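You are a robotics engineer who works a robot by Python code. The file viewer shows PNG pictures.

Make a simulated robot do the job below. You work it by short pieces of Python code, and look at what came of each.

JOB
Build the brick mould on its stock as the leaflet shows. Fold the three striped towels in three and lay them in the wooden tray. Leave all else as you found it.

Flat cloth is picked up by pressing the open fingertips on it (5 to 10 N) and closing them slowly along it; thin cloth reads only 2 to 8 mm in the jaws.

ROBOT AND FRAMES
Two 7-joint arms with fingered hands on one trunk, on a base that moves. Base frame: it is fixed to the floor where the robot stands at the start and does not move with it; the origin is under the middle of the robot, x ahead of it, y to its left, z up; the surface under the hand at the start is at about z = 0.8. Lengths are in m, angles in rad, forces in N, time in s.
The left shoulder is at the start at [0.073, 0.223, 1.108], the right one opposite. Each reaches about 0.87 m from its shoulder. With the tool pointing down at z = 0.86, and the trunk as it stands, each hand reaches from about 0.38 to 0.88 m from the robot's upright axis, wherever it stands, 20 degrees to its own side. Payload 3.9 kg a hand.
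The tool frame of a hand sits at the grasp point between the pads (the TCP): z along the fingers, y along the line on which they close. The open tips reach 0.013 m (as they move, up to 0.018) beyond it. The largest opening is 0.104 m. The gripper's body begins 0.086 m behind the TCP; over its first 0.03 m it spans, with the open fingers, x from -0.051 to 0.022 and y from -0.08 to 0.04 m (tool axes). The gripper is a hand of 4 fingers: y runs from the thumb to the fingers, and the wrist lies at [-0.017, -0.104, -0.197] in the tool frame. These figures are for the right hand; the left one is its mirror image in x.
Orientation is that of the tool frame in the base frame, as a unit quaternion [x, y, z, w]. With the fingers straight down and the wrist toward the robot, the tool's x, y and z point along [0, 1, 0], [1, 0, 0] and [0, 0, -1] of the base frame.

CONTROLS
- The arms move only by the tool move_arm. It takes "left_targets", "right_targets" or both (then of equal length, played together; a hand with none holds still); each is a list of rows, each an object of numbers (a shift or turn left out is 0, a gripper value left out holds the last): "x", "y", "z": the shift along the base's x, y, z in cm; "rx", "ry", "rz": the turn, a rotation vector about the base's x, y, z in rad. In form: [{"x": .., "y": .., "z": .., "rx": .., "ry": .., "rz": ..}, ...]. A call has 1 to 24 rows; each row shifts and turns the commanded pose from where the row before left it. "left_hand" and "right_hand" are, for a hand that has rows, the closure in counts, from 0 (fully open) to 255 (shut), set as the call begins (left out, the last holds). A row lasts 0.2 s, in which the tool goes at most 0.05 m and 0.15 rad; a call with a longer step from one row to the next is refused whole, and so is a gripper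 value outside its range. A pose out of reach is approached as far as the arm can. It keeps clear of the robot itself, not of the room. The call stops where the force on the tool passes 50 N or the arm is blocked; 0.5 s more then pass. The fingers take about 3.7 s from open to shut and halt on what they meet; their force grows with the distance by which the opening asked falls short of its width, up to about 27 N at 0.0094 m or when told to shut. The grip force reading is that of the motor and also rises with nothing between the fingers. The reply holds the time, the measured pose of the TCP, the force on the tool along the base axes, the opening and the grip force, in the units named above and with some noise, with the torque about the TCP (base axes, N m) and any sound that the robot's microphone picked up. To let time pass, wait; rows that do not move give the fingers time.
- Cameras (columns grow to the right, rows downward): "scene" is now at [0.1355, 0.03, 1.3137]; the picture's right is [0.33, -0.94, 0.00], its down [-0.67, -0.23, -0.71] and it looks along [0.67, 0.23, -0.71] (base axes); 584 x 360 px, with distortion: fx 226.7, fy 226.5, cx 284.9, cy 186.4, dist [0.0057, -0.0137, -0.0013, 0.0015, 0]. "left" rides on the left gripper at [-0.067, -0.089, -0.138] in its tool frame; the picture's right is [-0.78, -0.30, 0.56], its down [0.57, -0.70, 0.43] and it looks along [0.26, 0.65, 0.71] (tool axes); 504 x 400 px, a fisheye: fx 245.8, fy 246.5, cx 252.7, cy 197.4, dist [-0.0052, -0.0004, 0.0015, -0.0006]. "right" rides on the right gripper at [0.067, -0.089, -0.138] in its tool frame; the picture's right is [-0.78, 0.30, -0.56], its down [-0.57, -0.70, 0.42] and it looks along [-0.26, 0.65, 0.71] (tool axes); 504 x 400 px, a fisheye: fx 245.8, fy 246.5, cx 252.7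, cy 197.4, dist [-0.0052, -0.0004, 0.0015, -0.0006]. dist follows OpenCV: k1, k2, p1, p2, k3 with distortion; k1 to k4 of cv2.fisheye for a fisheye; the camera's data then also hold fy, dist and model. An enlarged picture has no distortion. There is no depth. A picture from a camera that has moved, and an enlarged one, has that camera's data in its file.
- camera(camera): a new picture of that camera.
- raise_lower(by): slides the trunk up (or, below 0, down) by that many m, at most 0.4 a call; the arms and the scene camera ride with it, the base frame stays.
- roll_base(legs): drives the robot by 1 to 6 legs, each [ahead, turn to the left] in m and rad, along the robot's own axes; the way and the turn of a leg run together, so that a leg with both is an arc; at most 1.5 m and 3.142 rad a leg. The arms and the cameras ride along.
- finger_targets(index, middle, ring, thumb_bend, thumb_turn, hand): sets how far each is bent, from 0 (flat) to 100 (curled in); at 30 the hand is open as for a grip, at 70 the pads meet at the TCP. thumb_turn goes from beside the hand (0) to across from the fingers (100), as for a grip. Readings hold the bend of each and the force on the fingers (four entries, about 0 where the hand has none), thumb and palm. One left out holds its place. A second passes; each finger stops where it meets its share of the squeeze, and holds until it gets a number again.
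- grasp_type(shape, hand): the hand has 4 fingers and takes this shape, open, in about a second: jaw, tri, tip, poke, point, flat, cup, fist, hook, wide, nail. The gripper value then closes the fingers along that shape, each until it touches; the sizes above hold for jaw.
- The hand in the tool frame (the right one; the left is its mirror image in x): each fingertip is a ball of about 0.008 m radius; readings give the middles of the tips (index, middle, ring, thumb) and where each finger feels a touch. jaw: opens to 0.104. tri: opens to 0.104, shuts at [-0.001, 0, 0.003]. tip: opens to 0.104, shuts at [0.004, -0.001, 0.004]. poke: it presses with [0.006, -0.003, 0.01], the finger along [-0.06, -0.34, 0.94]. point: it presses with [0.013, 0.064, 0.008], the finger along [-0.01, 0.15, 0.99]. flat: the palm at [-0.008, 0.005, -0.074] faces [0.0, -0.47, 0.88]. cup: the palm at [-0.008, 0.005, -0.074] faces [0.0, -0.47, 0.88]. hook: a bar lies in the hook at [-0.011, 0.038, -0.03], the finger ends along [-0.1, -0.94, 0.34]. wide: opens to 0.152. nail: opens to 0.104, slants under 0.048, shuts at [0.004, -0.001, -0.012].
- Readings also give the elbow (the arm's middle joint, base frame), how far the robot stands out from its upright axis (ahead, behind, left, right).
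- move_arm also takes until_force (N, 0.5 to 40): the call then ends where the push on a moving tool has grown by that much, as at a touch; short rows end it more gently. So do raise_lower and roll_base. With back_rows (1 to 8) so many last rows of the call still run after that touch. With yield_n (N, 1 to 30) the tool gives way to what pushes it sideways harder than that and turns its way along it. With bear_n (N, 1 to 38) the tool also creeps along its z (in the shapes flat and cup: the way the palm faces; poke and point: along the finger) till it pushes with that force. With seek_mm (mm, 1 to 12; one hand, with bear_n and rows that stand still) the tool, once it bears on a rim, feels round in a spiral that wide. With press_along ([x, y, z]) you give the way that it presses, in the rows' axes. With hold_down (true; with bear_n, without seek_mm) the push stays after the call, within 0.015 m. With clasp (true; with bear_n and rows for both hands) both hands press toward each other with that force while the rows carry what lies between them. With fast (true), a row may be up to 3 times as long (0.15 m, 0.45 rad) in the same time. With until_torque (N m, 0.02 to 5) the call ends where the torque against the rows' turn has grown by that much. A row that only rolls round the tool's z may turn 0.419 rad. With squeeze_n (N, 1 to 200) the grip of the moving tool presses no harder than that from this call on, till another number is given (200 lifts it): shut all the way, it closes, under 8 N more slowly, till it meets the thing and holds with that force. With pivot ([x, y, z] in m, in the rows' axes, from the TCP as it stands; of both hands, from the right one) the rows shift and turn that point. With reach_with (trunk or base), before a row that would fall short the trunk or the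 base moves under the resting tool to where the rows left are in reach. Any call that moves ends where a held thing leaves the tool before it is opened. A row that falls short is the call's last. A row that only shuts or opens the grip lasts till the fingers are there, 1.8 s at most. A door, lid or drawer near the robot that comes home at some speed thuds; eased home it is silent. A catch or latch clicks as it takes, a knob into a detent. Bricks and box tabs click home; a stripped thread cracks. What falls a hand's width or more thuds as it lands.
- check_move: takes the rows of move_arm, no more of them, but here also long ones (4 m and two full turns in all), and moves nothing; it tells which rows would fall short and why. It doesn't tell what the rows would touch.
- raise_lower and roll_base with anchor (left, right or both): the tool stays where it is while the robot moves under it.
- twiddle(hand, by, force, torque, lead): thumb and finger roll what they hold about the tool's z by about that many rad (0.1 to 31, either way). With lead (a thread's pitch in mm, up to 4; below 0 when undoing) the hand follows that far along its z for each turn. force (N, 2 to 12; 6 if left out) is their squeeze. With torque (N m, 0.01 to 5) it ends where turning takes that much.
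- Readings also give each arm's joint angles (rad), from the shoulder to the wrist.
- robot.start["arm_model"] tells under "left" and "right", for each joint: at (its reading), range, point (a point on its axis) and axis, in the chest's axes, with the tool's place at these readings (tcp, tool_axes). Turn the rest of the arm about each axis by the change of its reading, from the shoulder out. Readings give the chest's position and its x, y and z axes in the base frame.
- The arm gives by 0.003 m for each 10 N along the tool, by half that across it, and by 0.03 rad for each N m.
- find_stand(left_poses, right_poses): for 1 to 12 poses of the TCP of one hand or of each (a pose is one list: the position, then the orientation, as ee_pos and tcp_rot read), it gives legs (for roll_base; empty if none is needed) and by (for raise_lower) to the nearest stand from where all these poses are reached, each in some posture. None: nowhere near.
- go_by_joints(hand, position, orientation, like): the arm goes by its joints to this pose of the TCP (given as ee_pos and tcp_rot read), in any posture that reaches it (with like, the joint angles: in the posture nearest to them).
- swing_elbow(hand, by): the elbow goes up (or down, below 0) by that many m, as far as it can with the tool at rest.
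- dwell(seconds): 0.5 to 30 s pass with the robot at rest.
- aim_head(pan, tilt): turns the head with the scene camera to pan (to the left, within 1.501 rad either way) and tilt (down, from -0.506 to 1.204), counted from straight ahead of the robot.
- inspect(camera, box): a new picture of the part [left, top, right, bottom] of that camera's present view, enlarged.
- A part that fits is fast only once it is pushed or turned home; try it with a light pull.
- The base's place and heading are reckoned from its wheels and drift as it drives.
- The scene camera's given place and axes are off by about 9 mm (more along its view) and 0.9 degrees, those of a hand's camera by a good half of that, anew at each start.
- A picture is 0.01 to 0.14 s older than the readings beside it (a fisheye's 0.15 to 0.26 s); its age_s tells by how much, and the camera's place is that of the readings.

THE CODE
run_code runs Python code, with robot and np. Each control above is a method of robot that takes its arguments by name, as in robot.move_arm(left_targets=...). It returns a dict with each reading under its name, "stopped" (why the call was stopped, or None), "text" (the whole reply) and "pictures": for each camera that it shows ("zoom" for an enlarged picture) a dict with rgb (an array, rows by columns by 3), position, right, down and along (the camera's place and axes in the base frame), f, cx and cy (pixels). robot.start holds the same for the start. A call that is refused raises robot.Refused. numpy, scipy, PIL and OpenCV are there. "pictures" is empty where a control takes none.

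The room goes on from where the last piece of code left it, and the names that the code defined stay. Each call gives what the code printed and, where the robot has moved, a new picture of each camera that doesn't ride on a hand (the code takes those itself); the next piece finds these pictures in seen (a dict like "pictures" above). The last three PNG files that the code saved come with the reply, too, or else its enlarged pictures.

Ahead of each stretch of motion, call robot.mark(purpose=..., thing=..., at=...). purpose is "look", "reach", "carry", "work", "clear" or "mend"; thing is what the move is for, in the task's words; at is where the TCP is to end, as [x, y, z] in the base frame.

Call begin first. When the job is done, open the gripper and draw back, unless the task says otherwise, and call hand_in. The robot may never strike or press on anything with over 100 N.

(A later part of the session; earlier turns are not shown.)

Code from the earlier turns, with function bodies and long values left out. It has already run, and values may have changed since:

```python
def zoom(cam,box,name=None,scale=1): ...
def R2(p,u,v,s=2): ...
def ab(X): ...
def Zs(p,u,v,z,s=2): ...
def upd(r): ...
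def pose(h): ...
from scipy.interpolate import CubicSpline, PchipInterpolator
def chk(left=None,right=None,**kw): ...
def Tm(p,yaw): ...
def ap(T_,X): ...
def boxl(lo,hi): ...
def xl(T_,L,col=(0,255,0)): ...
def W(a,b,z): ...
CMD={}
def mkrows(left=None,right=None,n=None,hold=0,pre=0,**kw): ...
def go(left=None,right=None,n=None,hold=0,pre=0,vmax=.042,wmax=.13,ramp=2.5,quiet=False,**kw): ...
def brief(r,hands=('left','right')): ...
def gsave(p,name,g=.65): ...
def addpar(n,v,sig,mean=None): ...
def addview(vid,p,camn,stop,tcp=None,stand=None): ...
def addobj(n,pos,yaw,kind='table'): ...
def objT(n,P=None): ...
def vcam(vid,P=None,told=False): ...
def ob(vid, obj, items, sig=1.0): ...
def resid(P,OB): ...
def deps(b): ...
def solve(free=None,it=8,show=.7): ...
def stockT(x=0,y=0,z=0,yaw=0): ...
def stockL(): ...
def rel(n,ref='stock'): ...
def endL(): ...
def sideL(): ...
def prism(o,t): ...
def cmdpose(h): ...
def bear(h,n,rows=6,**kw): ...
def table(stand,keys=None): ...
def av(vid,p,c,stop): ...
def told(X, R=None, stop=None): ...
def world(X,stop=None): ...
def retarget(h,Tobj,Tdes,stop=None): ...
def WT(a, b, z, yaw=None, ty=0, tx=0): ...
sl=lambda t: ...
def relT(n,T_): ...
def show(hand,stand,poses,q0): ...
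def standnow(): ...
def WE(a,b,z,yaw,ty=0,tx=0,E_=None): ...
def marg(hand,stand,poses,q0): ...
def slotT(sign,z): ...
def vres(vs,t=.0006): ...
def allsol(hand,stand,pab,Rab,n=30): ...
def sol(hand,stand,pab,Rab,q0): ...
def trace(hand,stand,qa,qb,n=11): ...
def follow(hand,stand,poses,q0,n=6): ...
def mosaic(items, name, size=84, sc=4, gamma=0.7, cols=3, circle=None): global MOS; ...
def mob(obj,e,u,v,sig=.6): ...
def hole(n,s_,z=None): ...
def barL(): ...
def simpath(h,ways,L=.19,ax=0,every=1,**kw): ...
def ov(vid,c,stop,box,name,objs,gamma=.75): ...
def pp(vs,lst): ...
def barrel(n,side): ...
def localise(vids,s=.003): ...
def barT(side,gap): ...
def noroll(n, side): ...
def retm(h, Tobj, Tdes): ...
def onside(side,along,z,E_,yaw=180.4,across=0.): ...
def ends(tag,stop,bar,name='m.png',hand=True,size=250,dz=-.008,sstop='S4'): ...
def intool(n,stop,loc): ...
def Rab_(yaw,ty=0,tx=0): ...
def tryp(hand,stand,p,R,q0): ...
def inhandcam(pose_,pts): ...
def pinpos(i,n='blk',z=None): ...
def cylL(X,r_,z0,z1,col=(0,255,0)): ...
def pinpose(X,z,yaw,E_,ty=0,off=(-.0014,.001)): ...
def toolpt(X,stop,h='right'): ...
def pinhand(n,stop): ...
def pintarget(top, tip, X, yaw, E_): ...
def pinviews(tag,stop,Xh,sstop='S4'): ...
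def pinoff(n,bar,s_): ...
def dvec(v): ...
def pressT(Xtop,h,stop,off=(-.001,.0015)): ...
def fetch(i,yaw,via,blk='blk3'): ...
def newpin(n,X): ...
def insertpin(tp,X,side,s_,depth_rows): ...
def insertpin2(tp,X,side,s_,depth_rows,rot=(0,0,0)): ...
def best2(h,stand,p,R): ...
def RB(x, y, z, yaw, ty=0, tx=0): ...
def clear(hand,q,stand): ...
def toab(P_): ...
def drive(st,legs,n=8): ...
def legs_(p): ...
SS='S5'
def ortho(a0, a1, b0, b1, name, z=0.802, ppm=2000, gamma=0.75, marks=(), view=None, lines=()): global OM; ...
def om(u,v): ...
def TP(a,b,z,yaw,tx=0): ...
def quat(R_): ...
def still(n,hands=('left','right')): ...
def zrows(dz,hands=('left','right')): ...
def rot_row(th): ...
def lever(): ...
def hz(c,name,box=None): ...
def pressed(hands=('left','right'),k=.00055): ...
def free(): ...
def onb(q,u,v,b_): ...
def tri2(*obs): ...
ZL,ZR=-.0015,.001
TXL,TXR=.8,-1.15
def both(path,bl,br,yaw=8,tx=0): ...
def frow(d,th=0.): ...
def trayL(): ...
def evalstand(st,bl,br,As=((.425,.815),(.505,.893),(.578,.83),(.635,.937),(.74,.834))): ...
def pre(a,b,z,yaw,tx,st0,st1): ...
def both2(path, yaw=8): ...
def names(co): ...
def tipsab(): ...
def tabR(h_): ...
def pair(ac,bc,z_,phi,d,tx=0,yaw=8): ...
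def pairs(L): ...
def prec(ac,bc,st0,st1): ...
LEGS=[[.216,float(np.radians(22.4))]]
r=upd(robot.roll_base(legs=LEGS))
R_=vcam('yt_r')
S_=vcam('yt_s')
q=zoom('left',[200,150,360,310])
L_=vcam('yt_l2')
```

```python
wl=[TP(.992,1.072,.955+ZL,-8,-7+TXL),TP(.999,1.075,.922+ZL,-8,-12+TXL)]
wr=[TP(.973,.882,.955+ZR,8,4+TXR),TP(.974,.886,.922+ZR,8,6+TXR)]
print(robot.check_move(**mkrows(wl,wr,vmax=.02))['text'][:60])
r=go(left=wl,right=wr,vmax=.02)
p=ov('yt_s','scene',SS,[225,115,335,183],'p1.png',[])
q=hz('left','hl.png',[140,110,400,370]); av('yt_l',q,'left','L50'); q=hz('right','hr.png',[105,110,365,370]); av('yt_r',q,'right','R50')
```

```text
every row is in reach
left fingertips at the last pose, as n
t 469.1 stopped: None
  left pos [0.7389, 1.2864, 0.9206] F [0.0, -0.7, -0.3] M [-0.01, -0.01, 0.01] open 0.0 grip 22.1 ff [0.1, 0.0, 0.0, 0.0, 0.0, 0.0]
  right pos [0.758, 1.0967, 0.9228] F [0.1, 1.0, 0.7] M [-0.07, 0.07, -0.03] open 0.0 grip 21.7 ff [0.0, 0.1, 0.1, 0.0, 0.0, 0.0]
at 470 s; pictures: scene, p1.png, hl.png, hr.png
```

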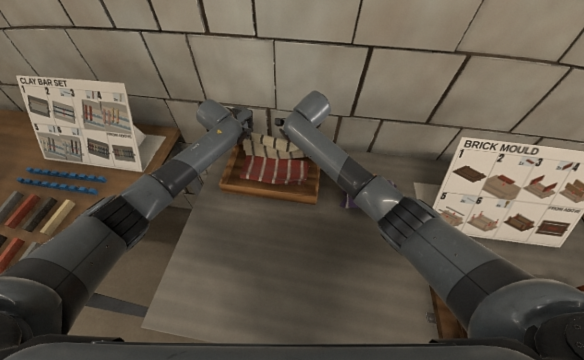

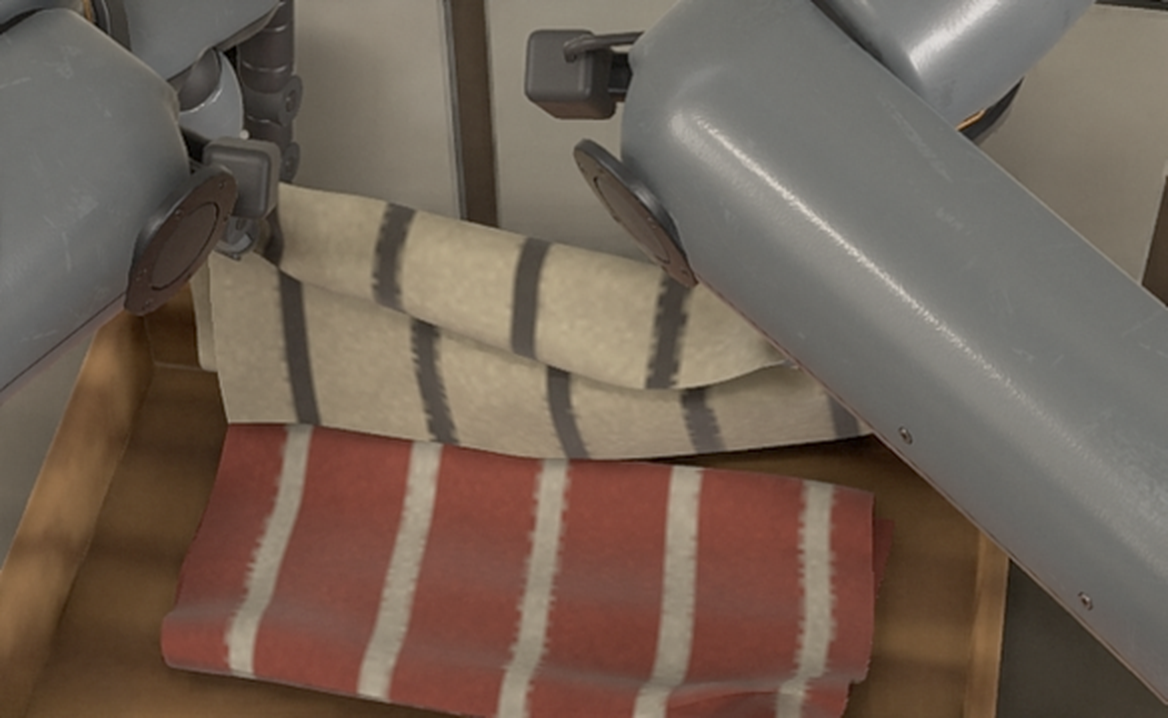

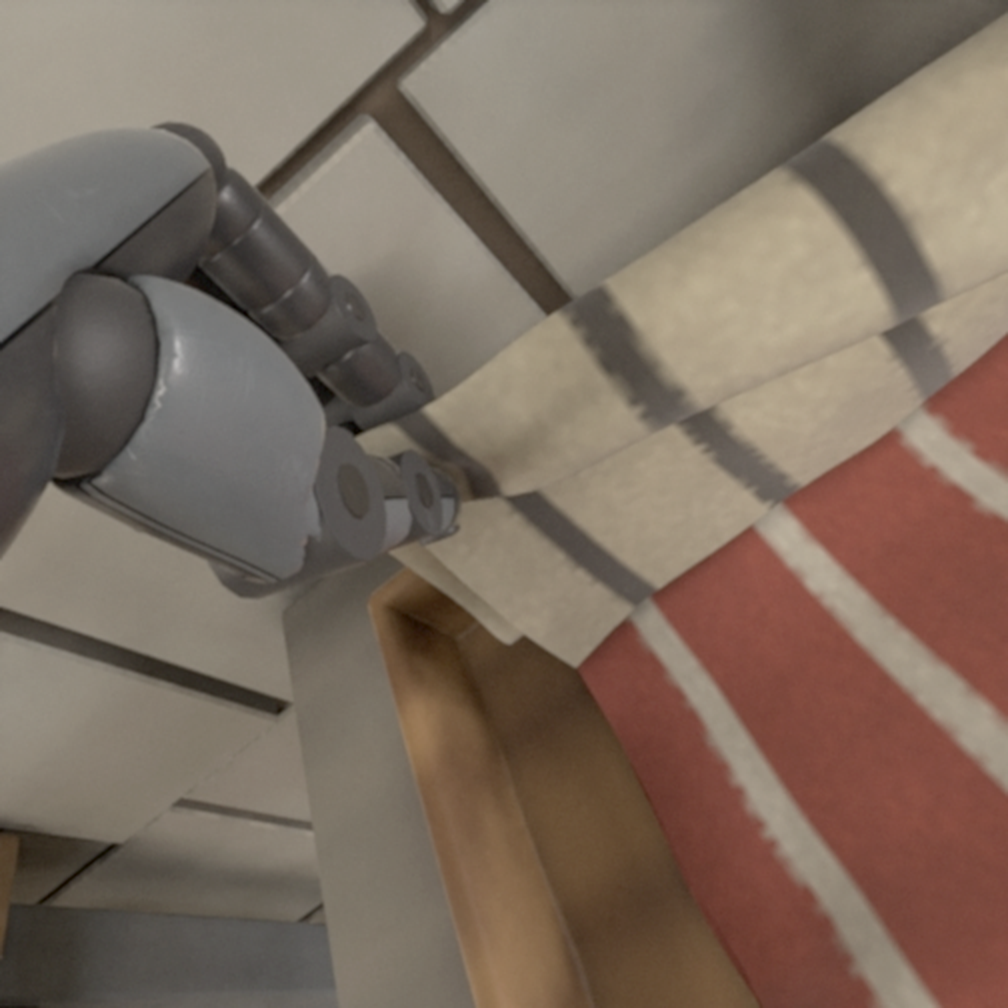

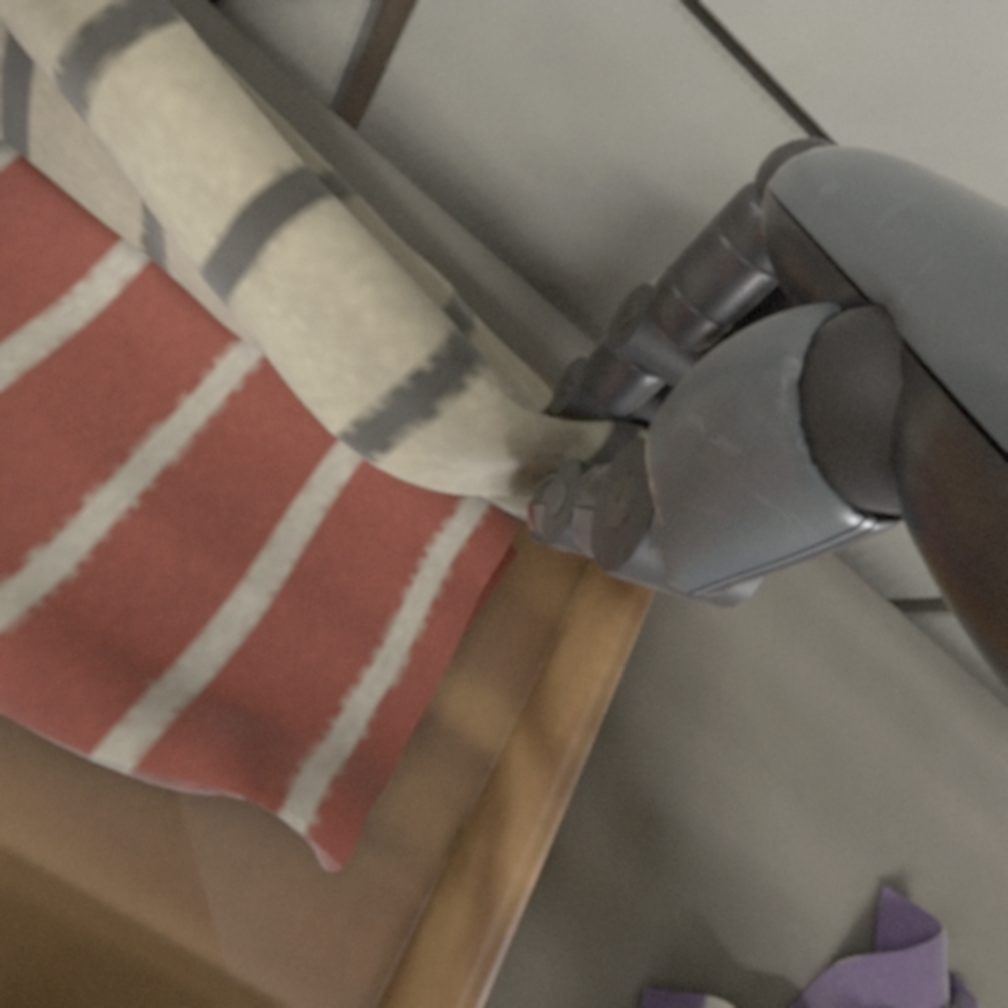

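```python
wl=[TP(.973,1.077,.912+ZL,-8,-10+TXL),TP(.942,1.078,.886+ZL,-8,-5+TXL),TP(.909,1.078,.843+ZL,-8,0+TXL)]
wr=[TP(.959,.887,.909+ZR,8,5+TXR),TP(.938,.888,.882+ZR,8,2+TXR),TP(.911,.888,.843+ZR,8,0+TXR)]
r=go(left=wl,right=wr,vmax=.016)
ortho(.75,1.1,.72,1.22,'o.png',z=.825)
hz('left','hl.png',[120,130,380,390]); hz('right','hr.png',[125,130,385,390]);
```

```text
t 474.7 stopped: None
  left pos [0.6511, 1.2681, 0.8414] F [0.0, -0.2, 0.2] M [-0.02, -0.02, -0.01] open 0.0 grip 22.1 ff [0.1, 0.0, 0.0, 0.1, 0.0, 0.0]
  right pos [0.6958, 1.084, 0.8437] F [0.3, 0.4, 1.1] M [-0.02, 0.12, 0.02] open 0.0 grip 22.2 ff [0.0, 0.0, 0.0, 0.1, 0.1, 0.1]
at 475 s; pictures: scene, o.png, hl.png, hr.png
```

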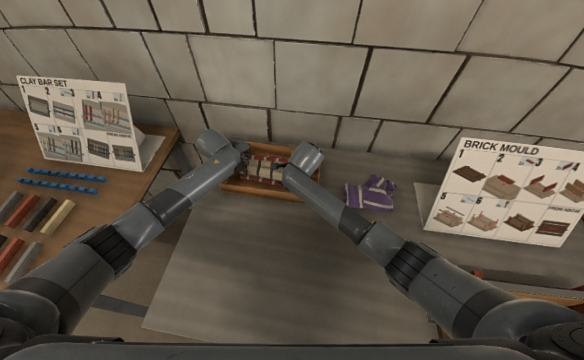

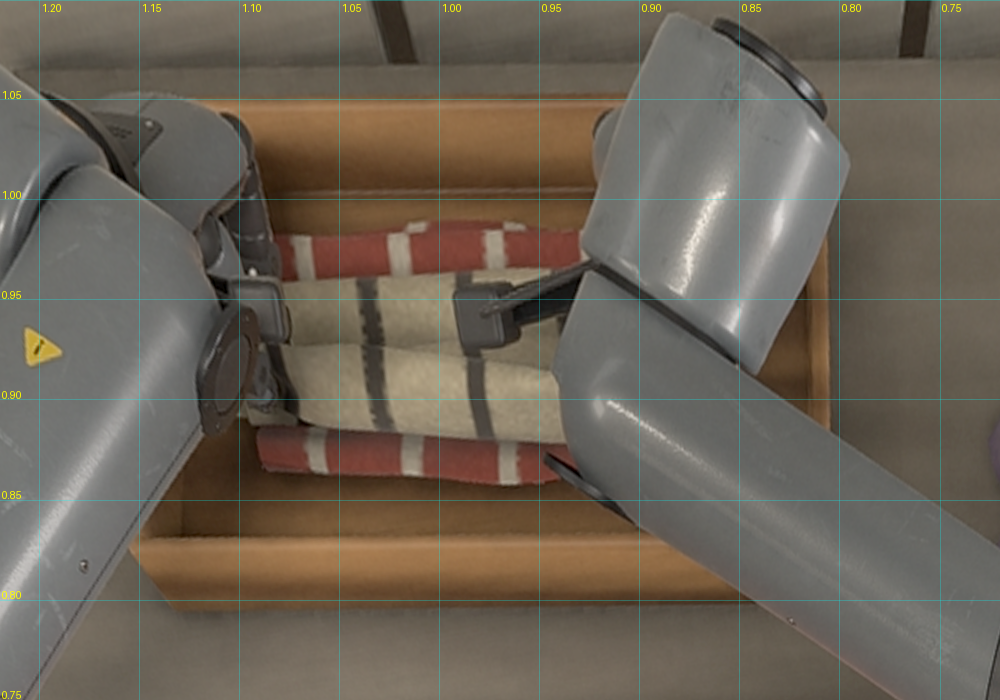

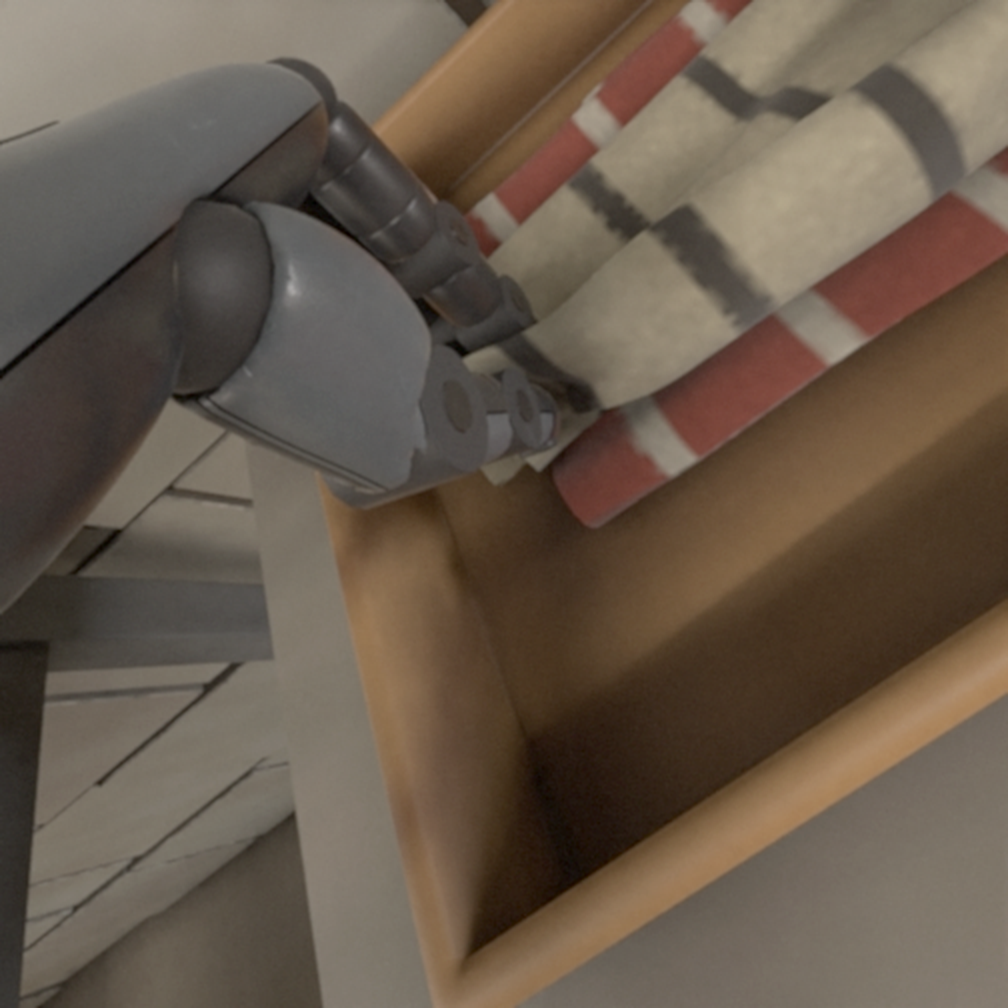

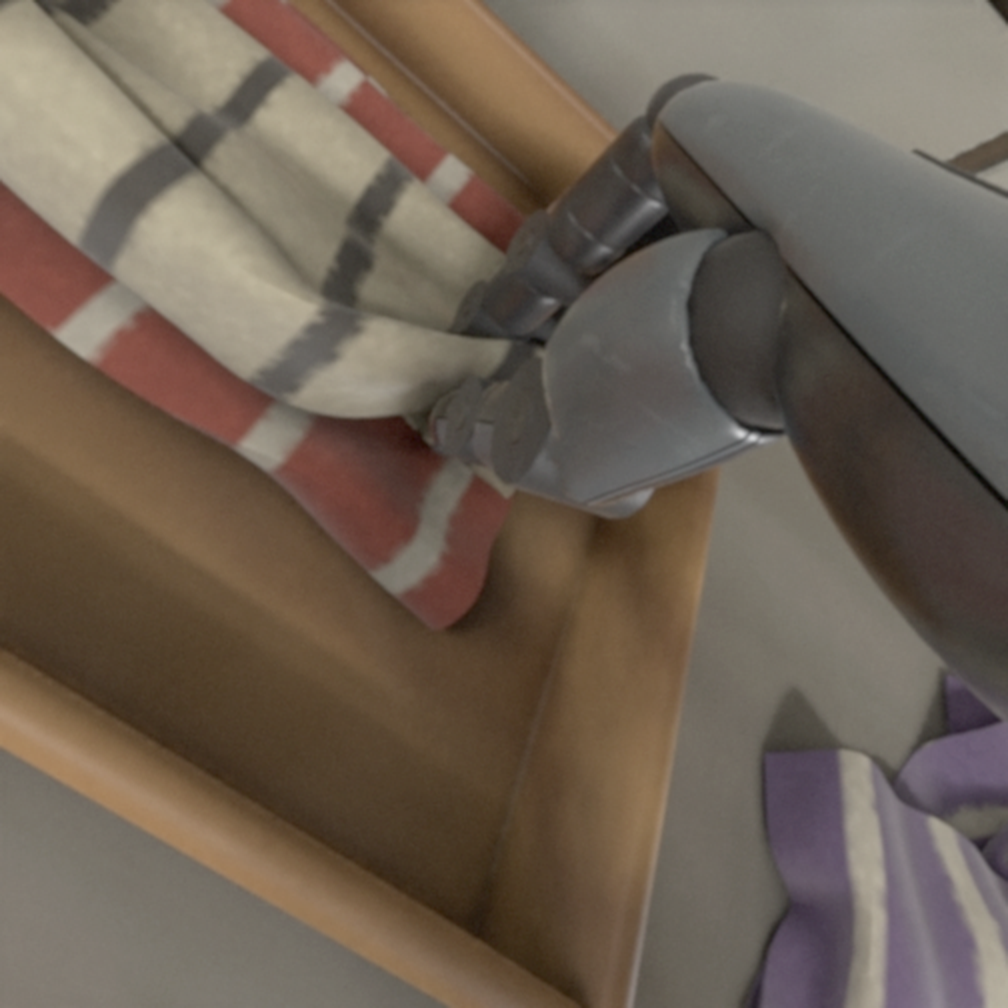

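```python
robot.mark(purpose='clear',thing='yellow striped towel in the tray',at=[float(v) for v in WT(.888,.888,.846)])
r=go(left=[TP(.887,1.078,.846+ZL,-8,TXL)],right=[TP(.889,.888,.846+ZR,8,TXR)],n=8,left_hand=110,right_hand=110)
ortho(.75,1.1,.72,1.22,'o.png',z=.825)
hz('left','hl.png',[120,130,380,390]); hz('right','hr.png',[125,130,385,390]);
```

```text
t 476.6 stopped: None
  left pos [0.6297, 1.2634, 0.8441] F [0.0, 0.3, 0.0] M [-0.04, 0.0, -0.02] open 0.0585 grip 0.1 ff [0.0, 0.0, 0.0, 0.1, 0.0, 0.0]
  right pos [0.6747, 1.0787, 0.8463] F [0.4, 0.0, 1.1] M [-0.03, 0.12, 0.04] open 0.0581 grip 0.0 ff [0.0, 0.0, 0.0, 0.1, 0.0, 0.0]
at 477 s; pictures: scene, o.png, hl.png, hr.png
```

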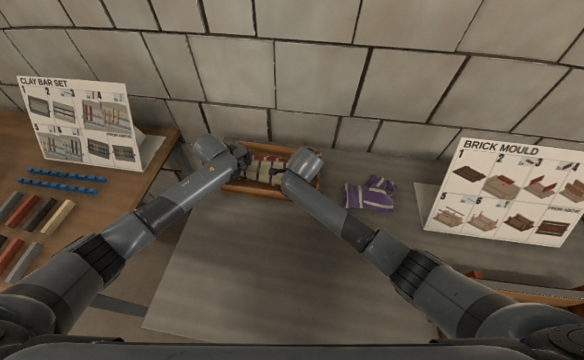

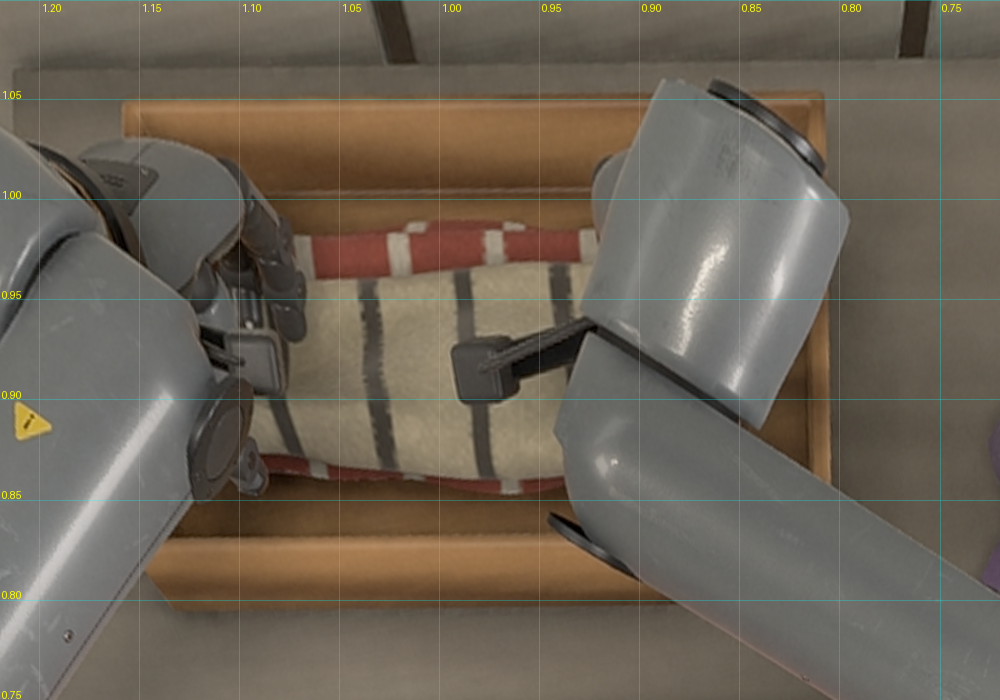

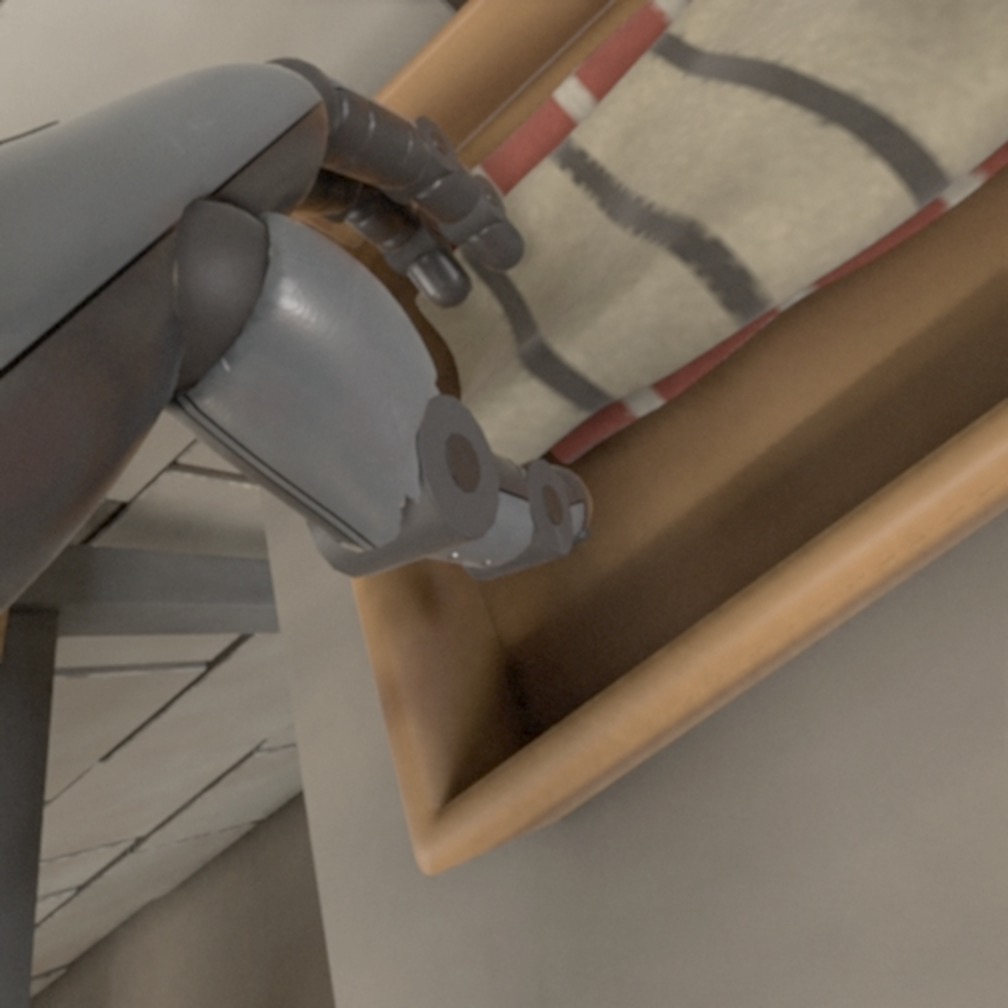

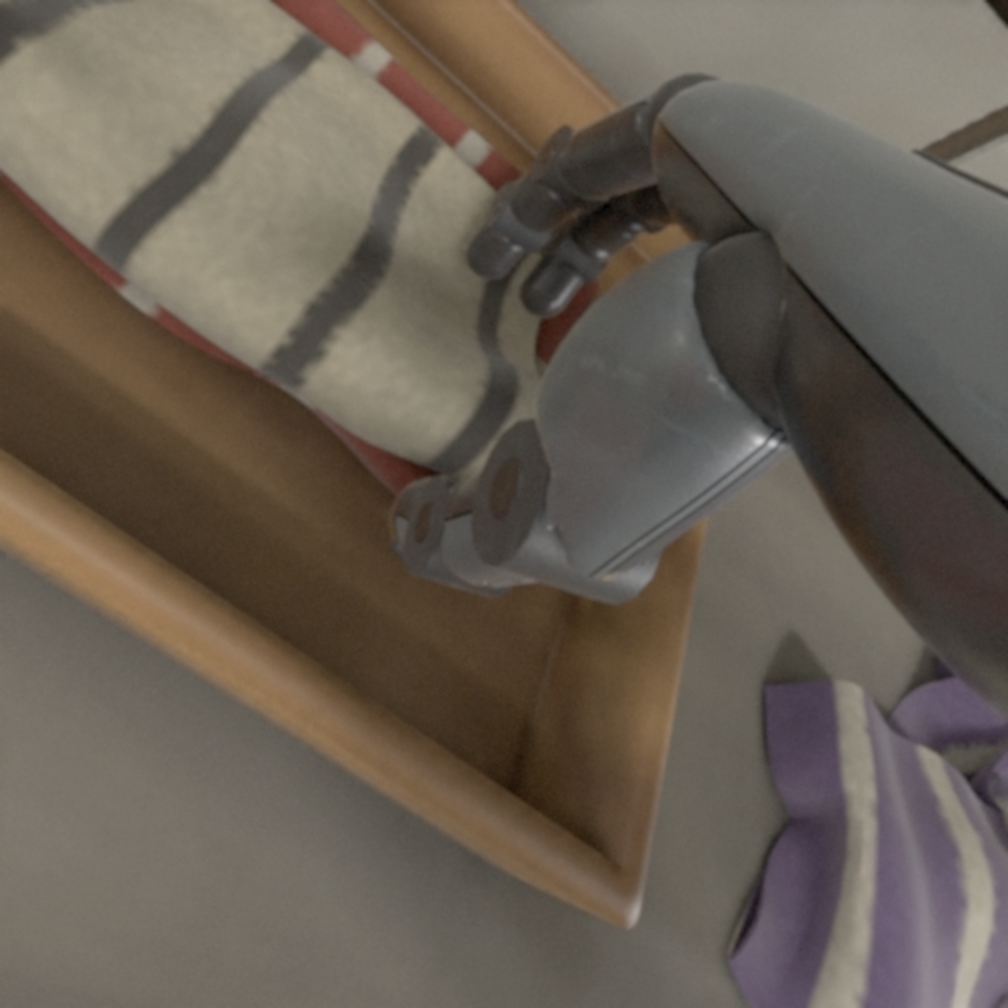

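```python
q=hz('left','hl.png',[215,70,415,270]); av('yq_l',q,'left','L50'); q=hz('right','hr.png',[90,70,290,270]); av('yq_r',q,'right','R50')
print(ab(vcam('yq_l')['position']),ab(vcam('yq_r')['position']))
```

```text
[0.7925 1.023  0.9795] [0.7977 0.9409 0.9841]
at 477 s; pictures: hl.png, hr.png
```

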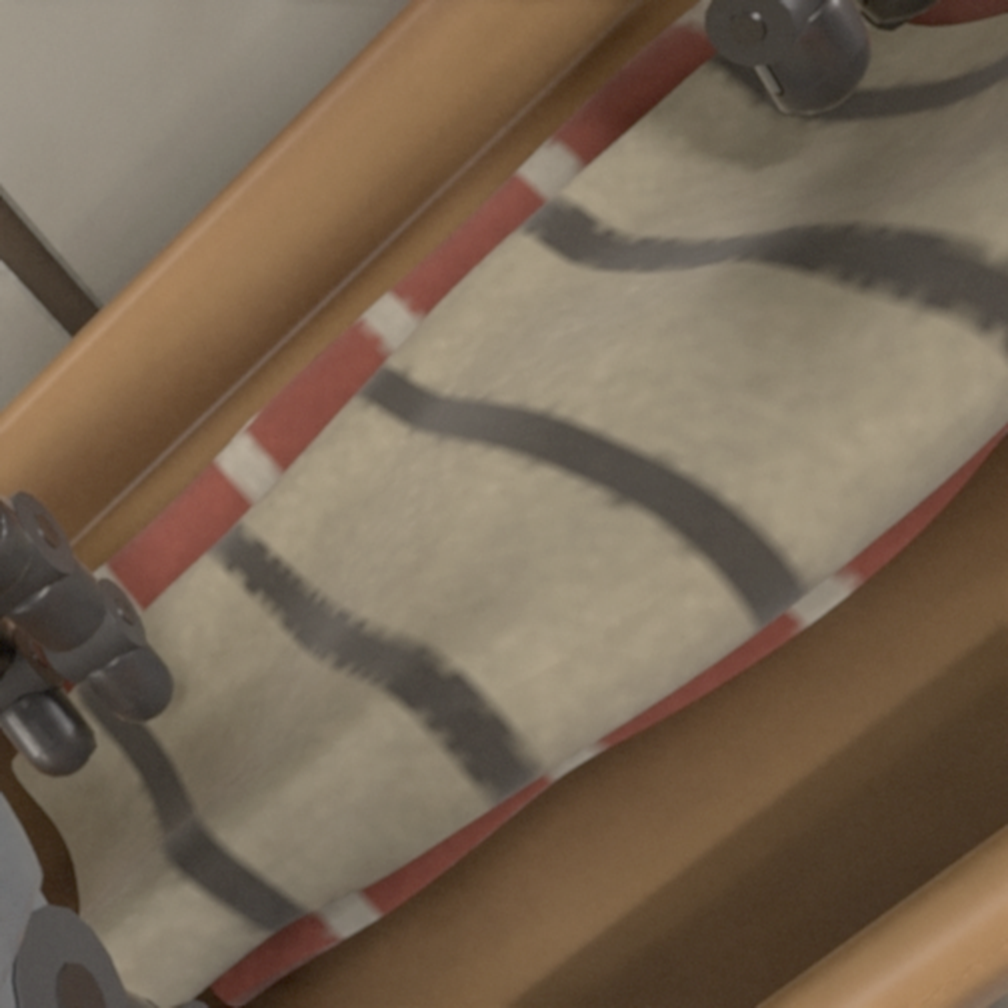

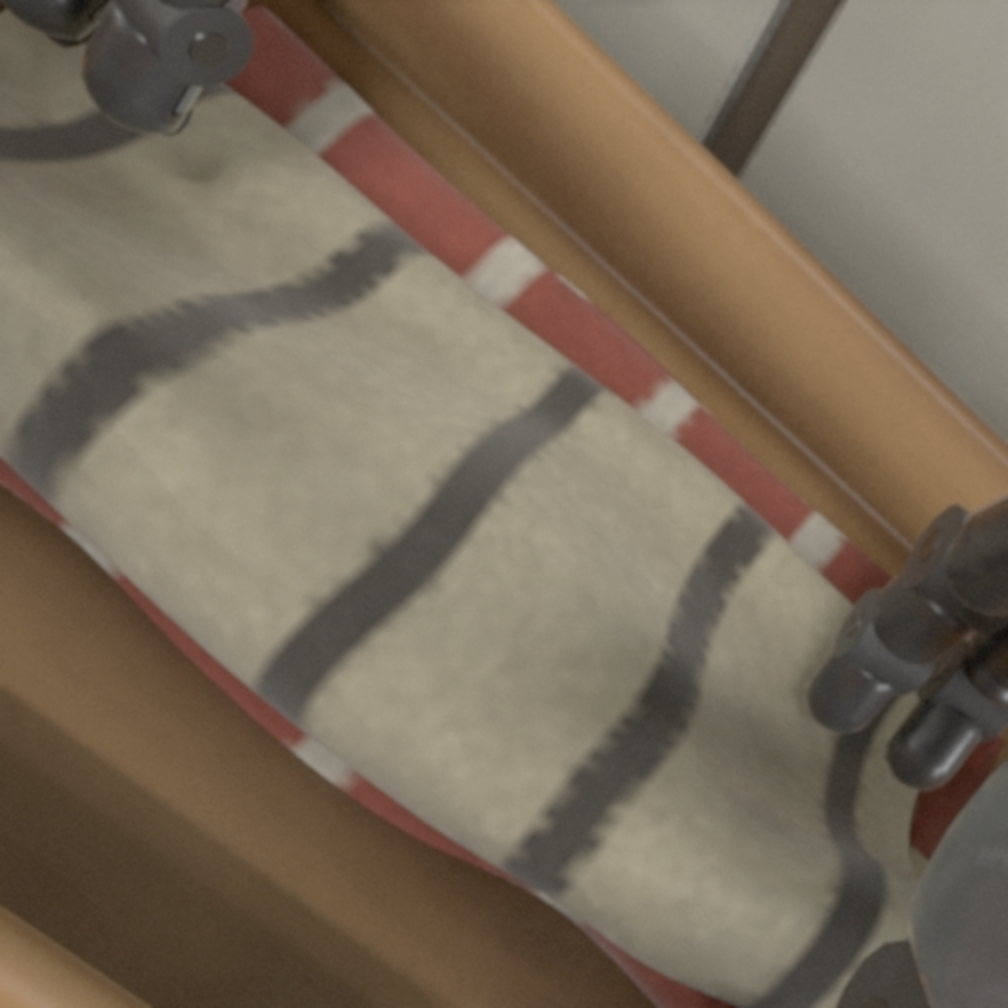

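```python
def dens(P_,n_=200):
    P_=np.array(P_,float); u_=np.r_[0,np.cumsum(np.linalg.norm(np.diff(P_,axis=0),axis=1))]; return PchipInterpolator(u_,P_)(np.linspace(0,u_[-1],n_))
def curve3(q1,C1,q2,C2):
    D2=dens(C2); out=[]
    for u,v in C1:
        res_=[tri2((q1,u,v),(q2,*w_)) for w_ in D2]; i_=int(np.argmin([e_ for _,e_ in res_])); out.append((res_[i_][0].round(3).tolist(),float(res_[i_][1])))
    return out
L_=vcam('yq_l'); R_=vcam('yq_r')
s2L=[(230,543),(290,600),(340,640),(410,680),(470,735),(518,785)]; s2R=[(400,235),(330,290),(250,308),(170,335),(100,380),(45,440),(25,480)]
s3L=[(373,382),(430,410),(510,425),(600,460),(690,515),(750,570),(780,605)]; s3R=[(585,378),(520,437),(470,490),(420,555),(350,615),(300,670),(280,700)]
s4L=[(543,213),(600,248),(680,255),(780,248),(870,252),(950,280),(1005,310)]; s4R=[(755,515),(705,590),(680,660),(655,720),(600,790),(555,850),(535,885)]
for a_,b_ in((s2L,s2R),(s3L,s3R),(s4L,s4R)): print(curve3(L_,a_,R_,b_))
print('red far s3',tri2((L_,377,303),(R_,685,393)),'red far s4',tri2((L_,535,158),(R_,832,525)),'red near s3',tri2((L_,835,600),(R_,320,772)))
```

```text
[([0.949, 1.032, 0.828], 0.0), ([0.925, 1.03, 0.827], 0.0001), ([0.901, 1.027, 0.838], 0.0001), ([0.879, 1.023, 0.845], 0.0), ([0.868, 1.021, 0.841], 0.0), ([0.861, 1.021, 0.831], 0.0004)]
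[([0.952, 0.986, 0.832], 0.0001), ([0.932, 0.984, 0.834], 0.0), ([0.909, 0.98, 0.842], 0.0), ([0.89, 0.976, 0.843], 0.0), ([0.872, 0.976, 0.842], 0.0), ([0.862, 0.975, 0.836], 0.0), ([0.859, 0.975, 0.83], 0.0007)]
[([0.952, 0.94, 0.835], 0.0001), ([0.939, 0.938, 0.83], 0.0001), ([0.921, 0.935, 0.833], 0.0001), ([0.902, 0.931, 0.839], 0.0), ([0.887, 0.929, 0.844], 0.0001), ([0.874, 0.93, 0.844], 0.0), ([0.866, 0.929, 0.842], 0.0)]
red far s3 (array([0.9756, 0.9709, 0.8288]), np.float64(0.0007)) red far s4 (array([0.9783, 0.9241, 0.8268]), np.float64(0.0011)) red near s3 (array([0.8592, 0.965 , 0.8169]), np.float64(0.0003))
at 477 s; pictures: none, as the robot has not moved
```

```python
robot.mark(purpose='work',thing='yellow striped towel, smooth it flat in the tray',at=[float(v) for v in WT(.903,.888,.829)])
r=upd(robot.move_arm(**zrows([-.5,-.5,-.4,-.3,-.3,-.3]),until_force=1)); CMD.clear(); brief(r); tipsab()
hz('left','hl.png',[120,130,380,390]); hz('right','hr.png',[125,130,385,390]);
```

```text
t 478.5 stopped: stopped in row 6 (left hand): the force on the tool changed by as much as was asked; the commanded pose now lies on the row's line, as far along as the tool got
  left pos [0.6299, 1.2633, 0.8251] F [-0.6, 0.0, 1.0] M [0.03, -0.12, 0.02] open 0.0585 grip 0.0 ff [0.0, 0.0, 0.0, 0.0, 0.1, 0.0]
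  right pos [0.6743, 1.0789, 0.827] F [0.2, -0.2, 0.4] M [0.01, 0.01, 0.01] open 0.0581 grip 0.0 ff [0.0, 0.1, 0.0, 0.0, 0.1, 0.0]
left [[0.9229, 1.0632, 0.8206], [0.9265, 1.0842, 0.8206], [0.8855, 1.1092, 0.8792], [0.849, 1.0839, 0.8231]]
right [[0.9242, 0.9039, 0.8235], [0.9273, 0.883, 0.8231], [0.8855, 0.8575, 0.8805], [0.8502, 0.8826, 0.8233]]
at 478 s; pictures: scene, hl.png, hr.png
```

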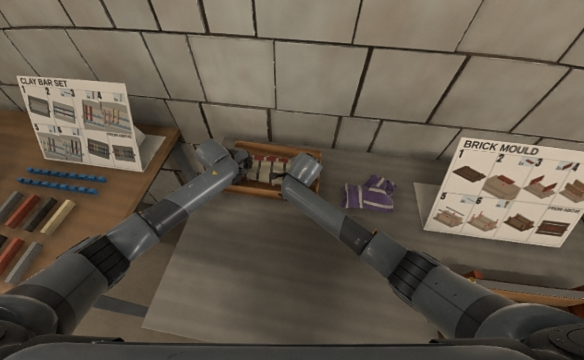

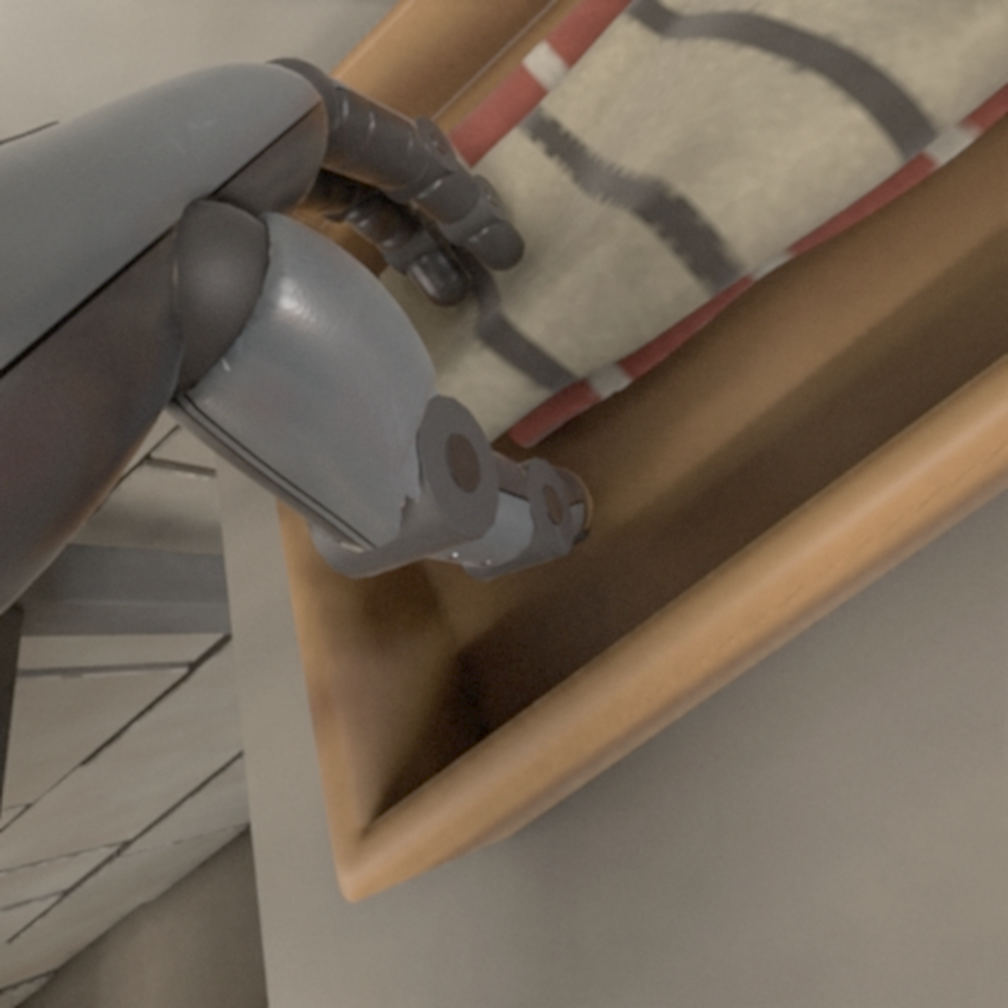

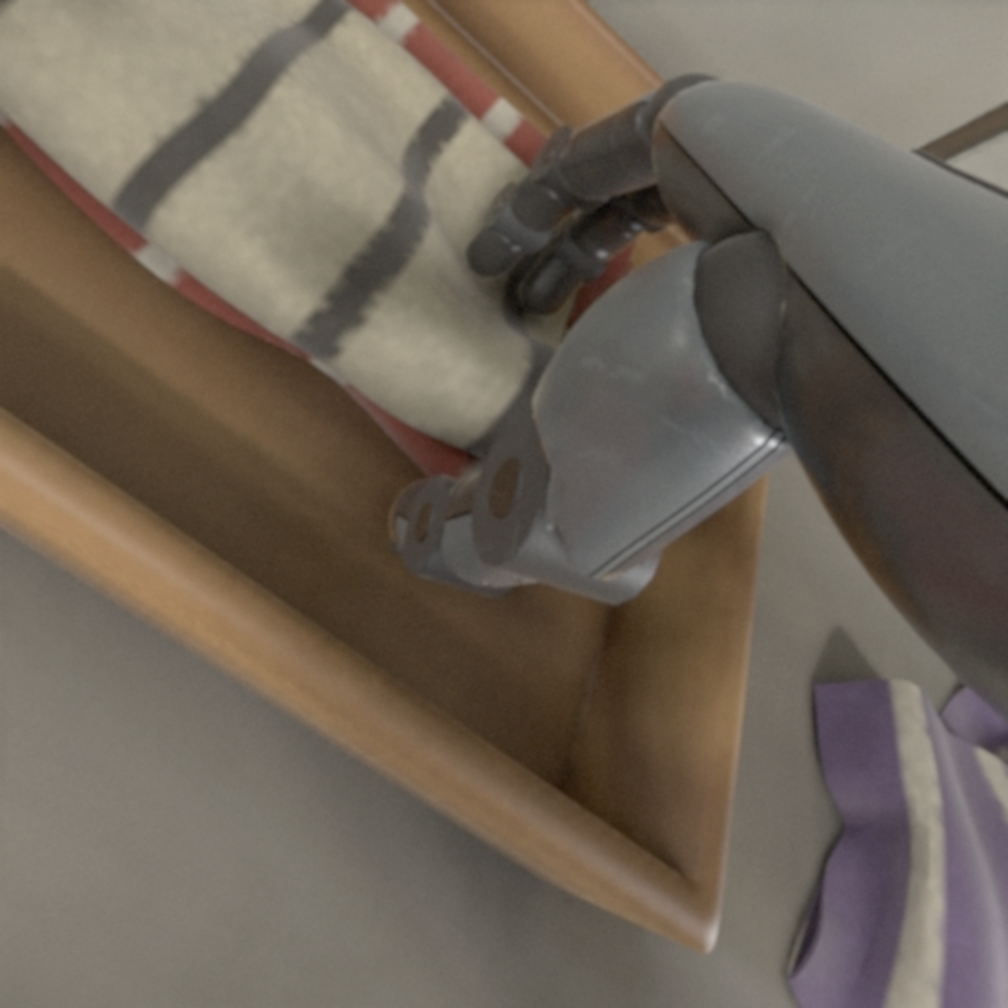

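```python
rl=[dict(frow(.25),z=.05)]*3; rr=[dict(frow(.25),z=.02)]*3
r=upd(robot.move_arm(left_targets=rl,right_targets=rr,left_hand=74,right_hand=74)); CMD.clear(); brief(r); tipsab()
ortho(.75,1.1,.72,1.22,'o.png',z=.825)
q=hz('left','hl.png',[215,70,415,270]); av('yq_l',q,'left','L50'); q=hz('right','hr.png',[90,70,290,270]); av('yq_r',q,'right','R50')
```

```text
t 479.5 stopped: None
  left pos [0.637, 1.2654, 0.826] F [-0.1, 0.0, 0.1] M [0.01, -0.04, 0.01] open 0.074 grip 0.1 ff [0.1, 0.1, 0.1, 0.0, 0.1, 0.1]
  right pos [0.682, 1.0809, 0.8271] F [-0.3, 0.2, 0.1] M [-0.04, -0.04, -0.03] open 0.0714 grip 0.2 ff [0.0, 0.1, 0.1, 0.0, 0.0, 0.0]
left [[0.9371, 1.0613, 0.8218], [0.9442, 1.0825, 0.8216], [0.8929, 1.1096, 0.8801], [0.8498, 1.0849, 0.824]]
right [[0.9389, 0.9047, 0.8236], [0.9422, 0.8838, 0.8241], [0.8935, 0.8577, 0.8806], [0.8532, 0.8823, 0.824]]
at 480 s; pictures: scene, o.png, hl.png, hr.png
```

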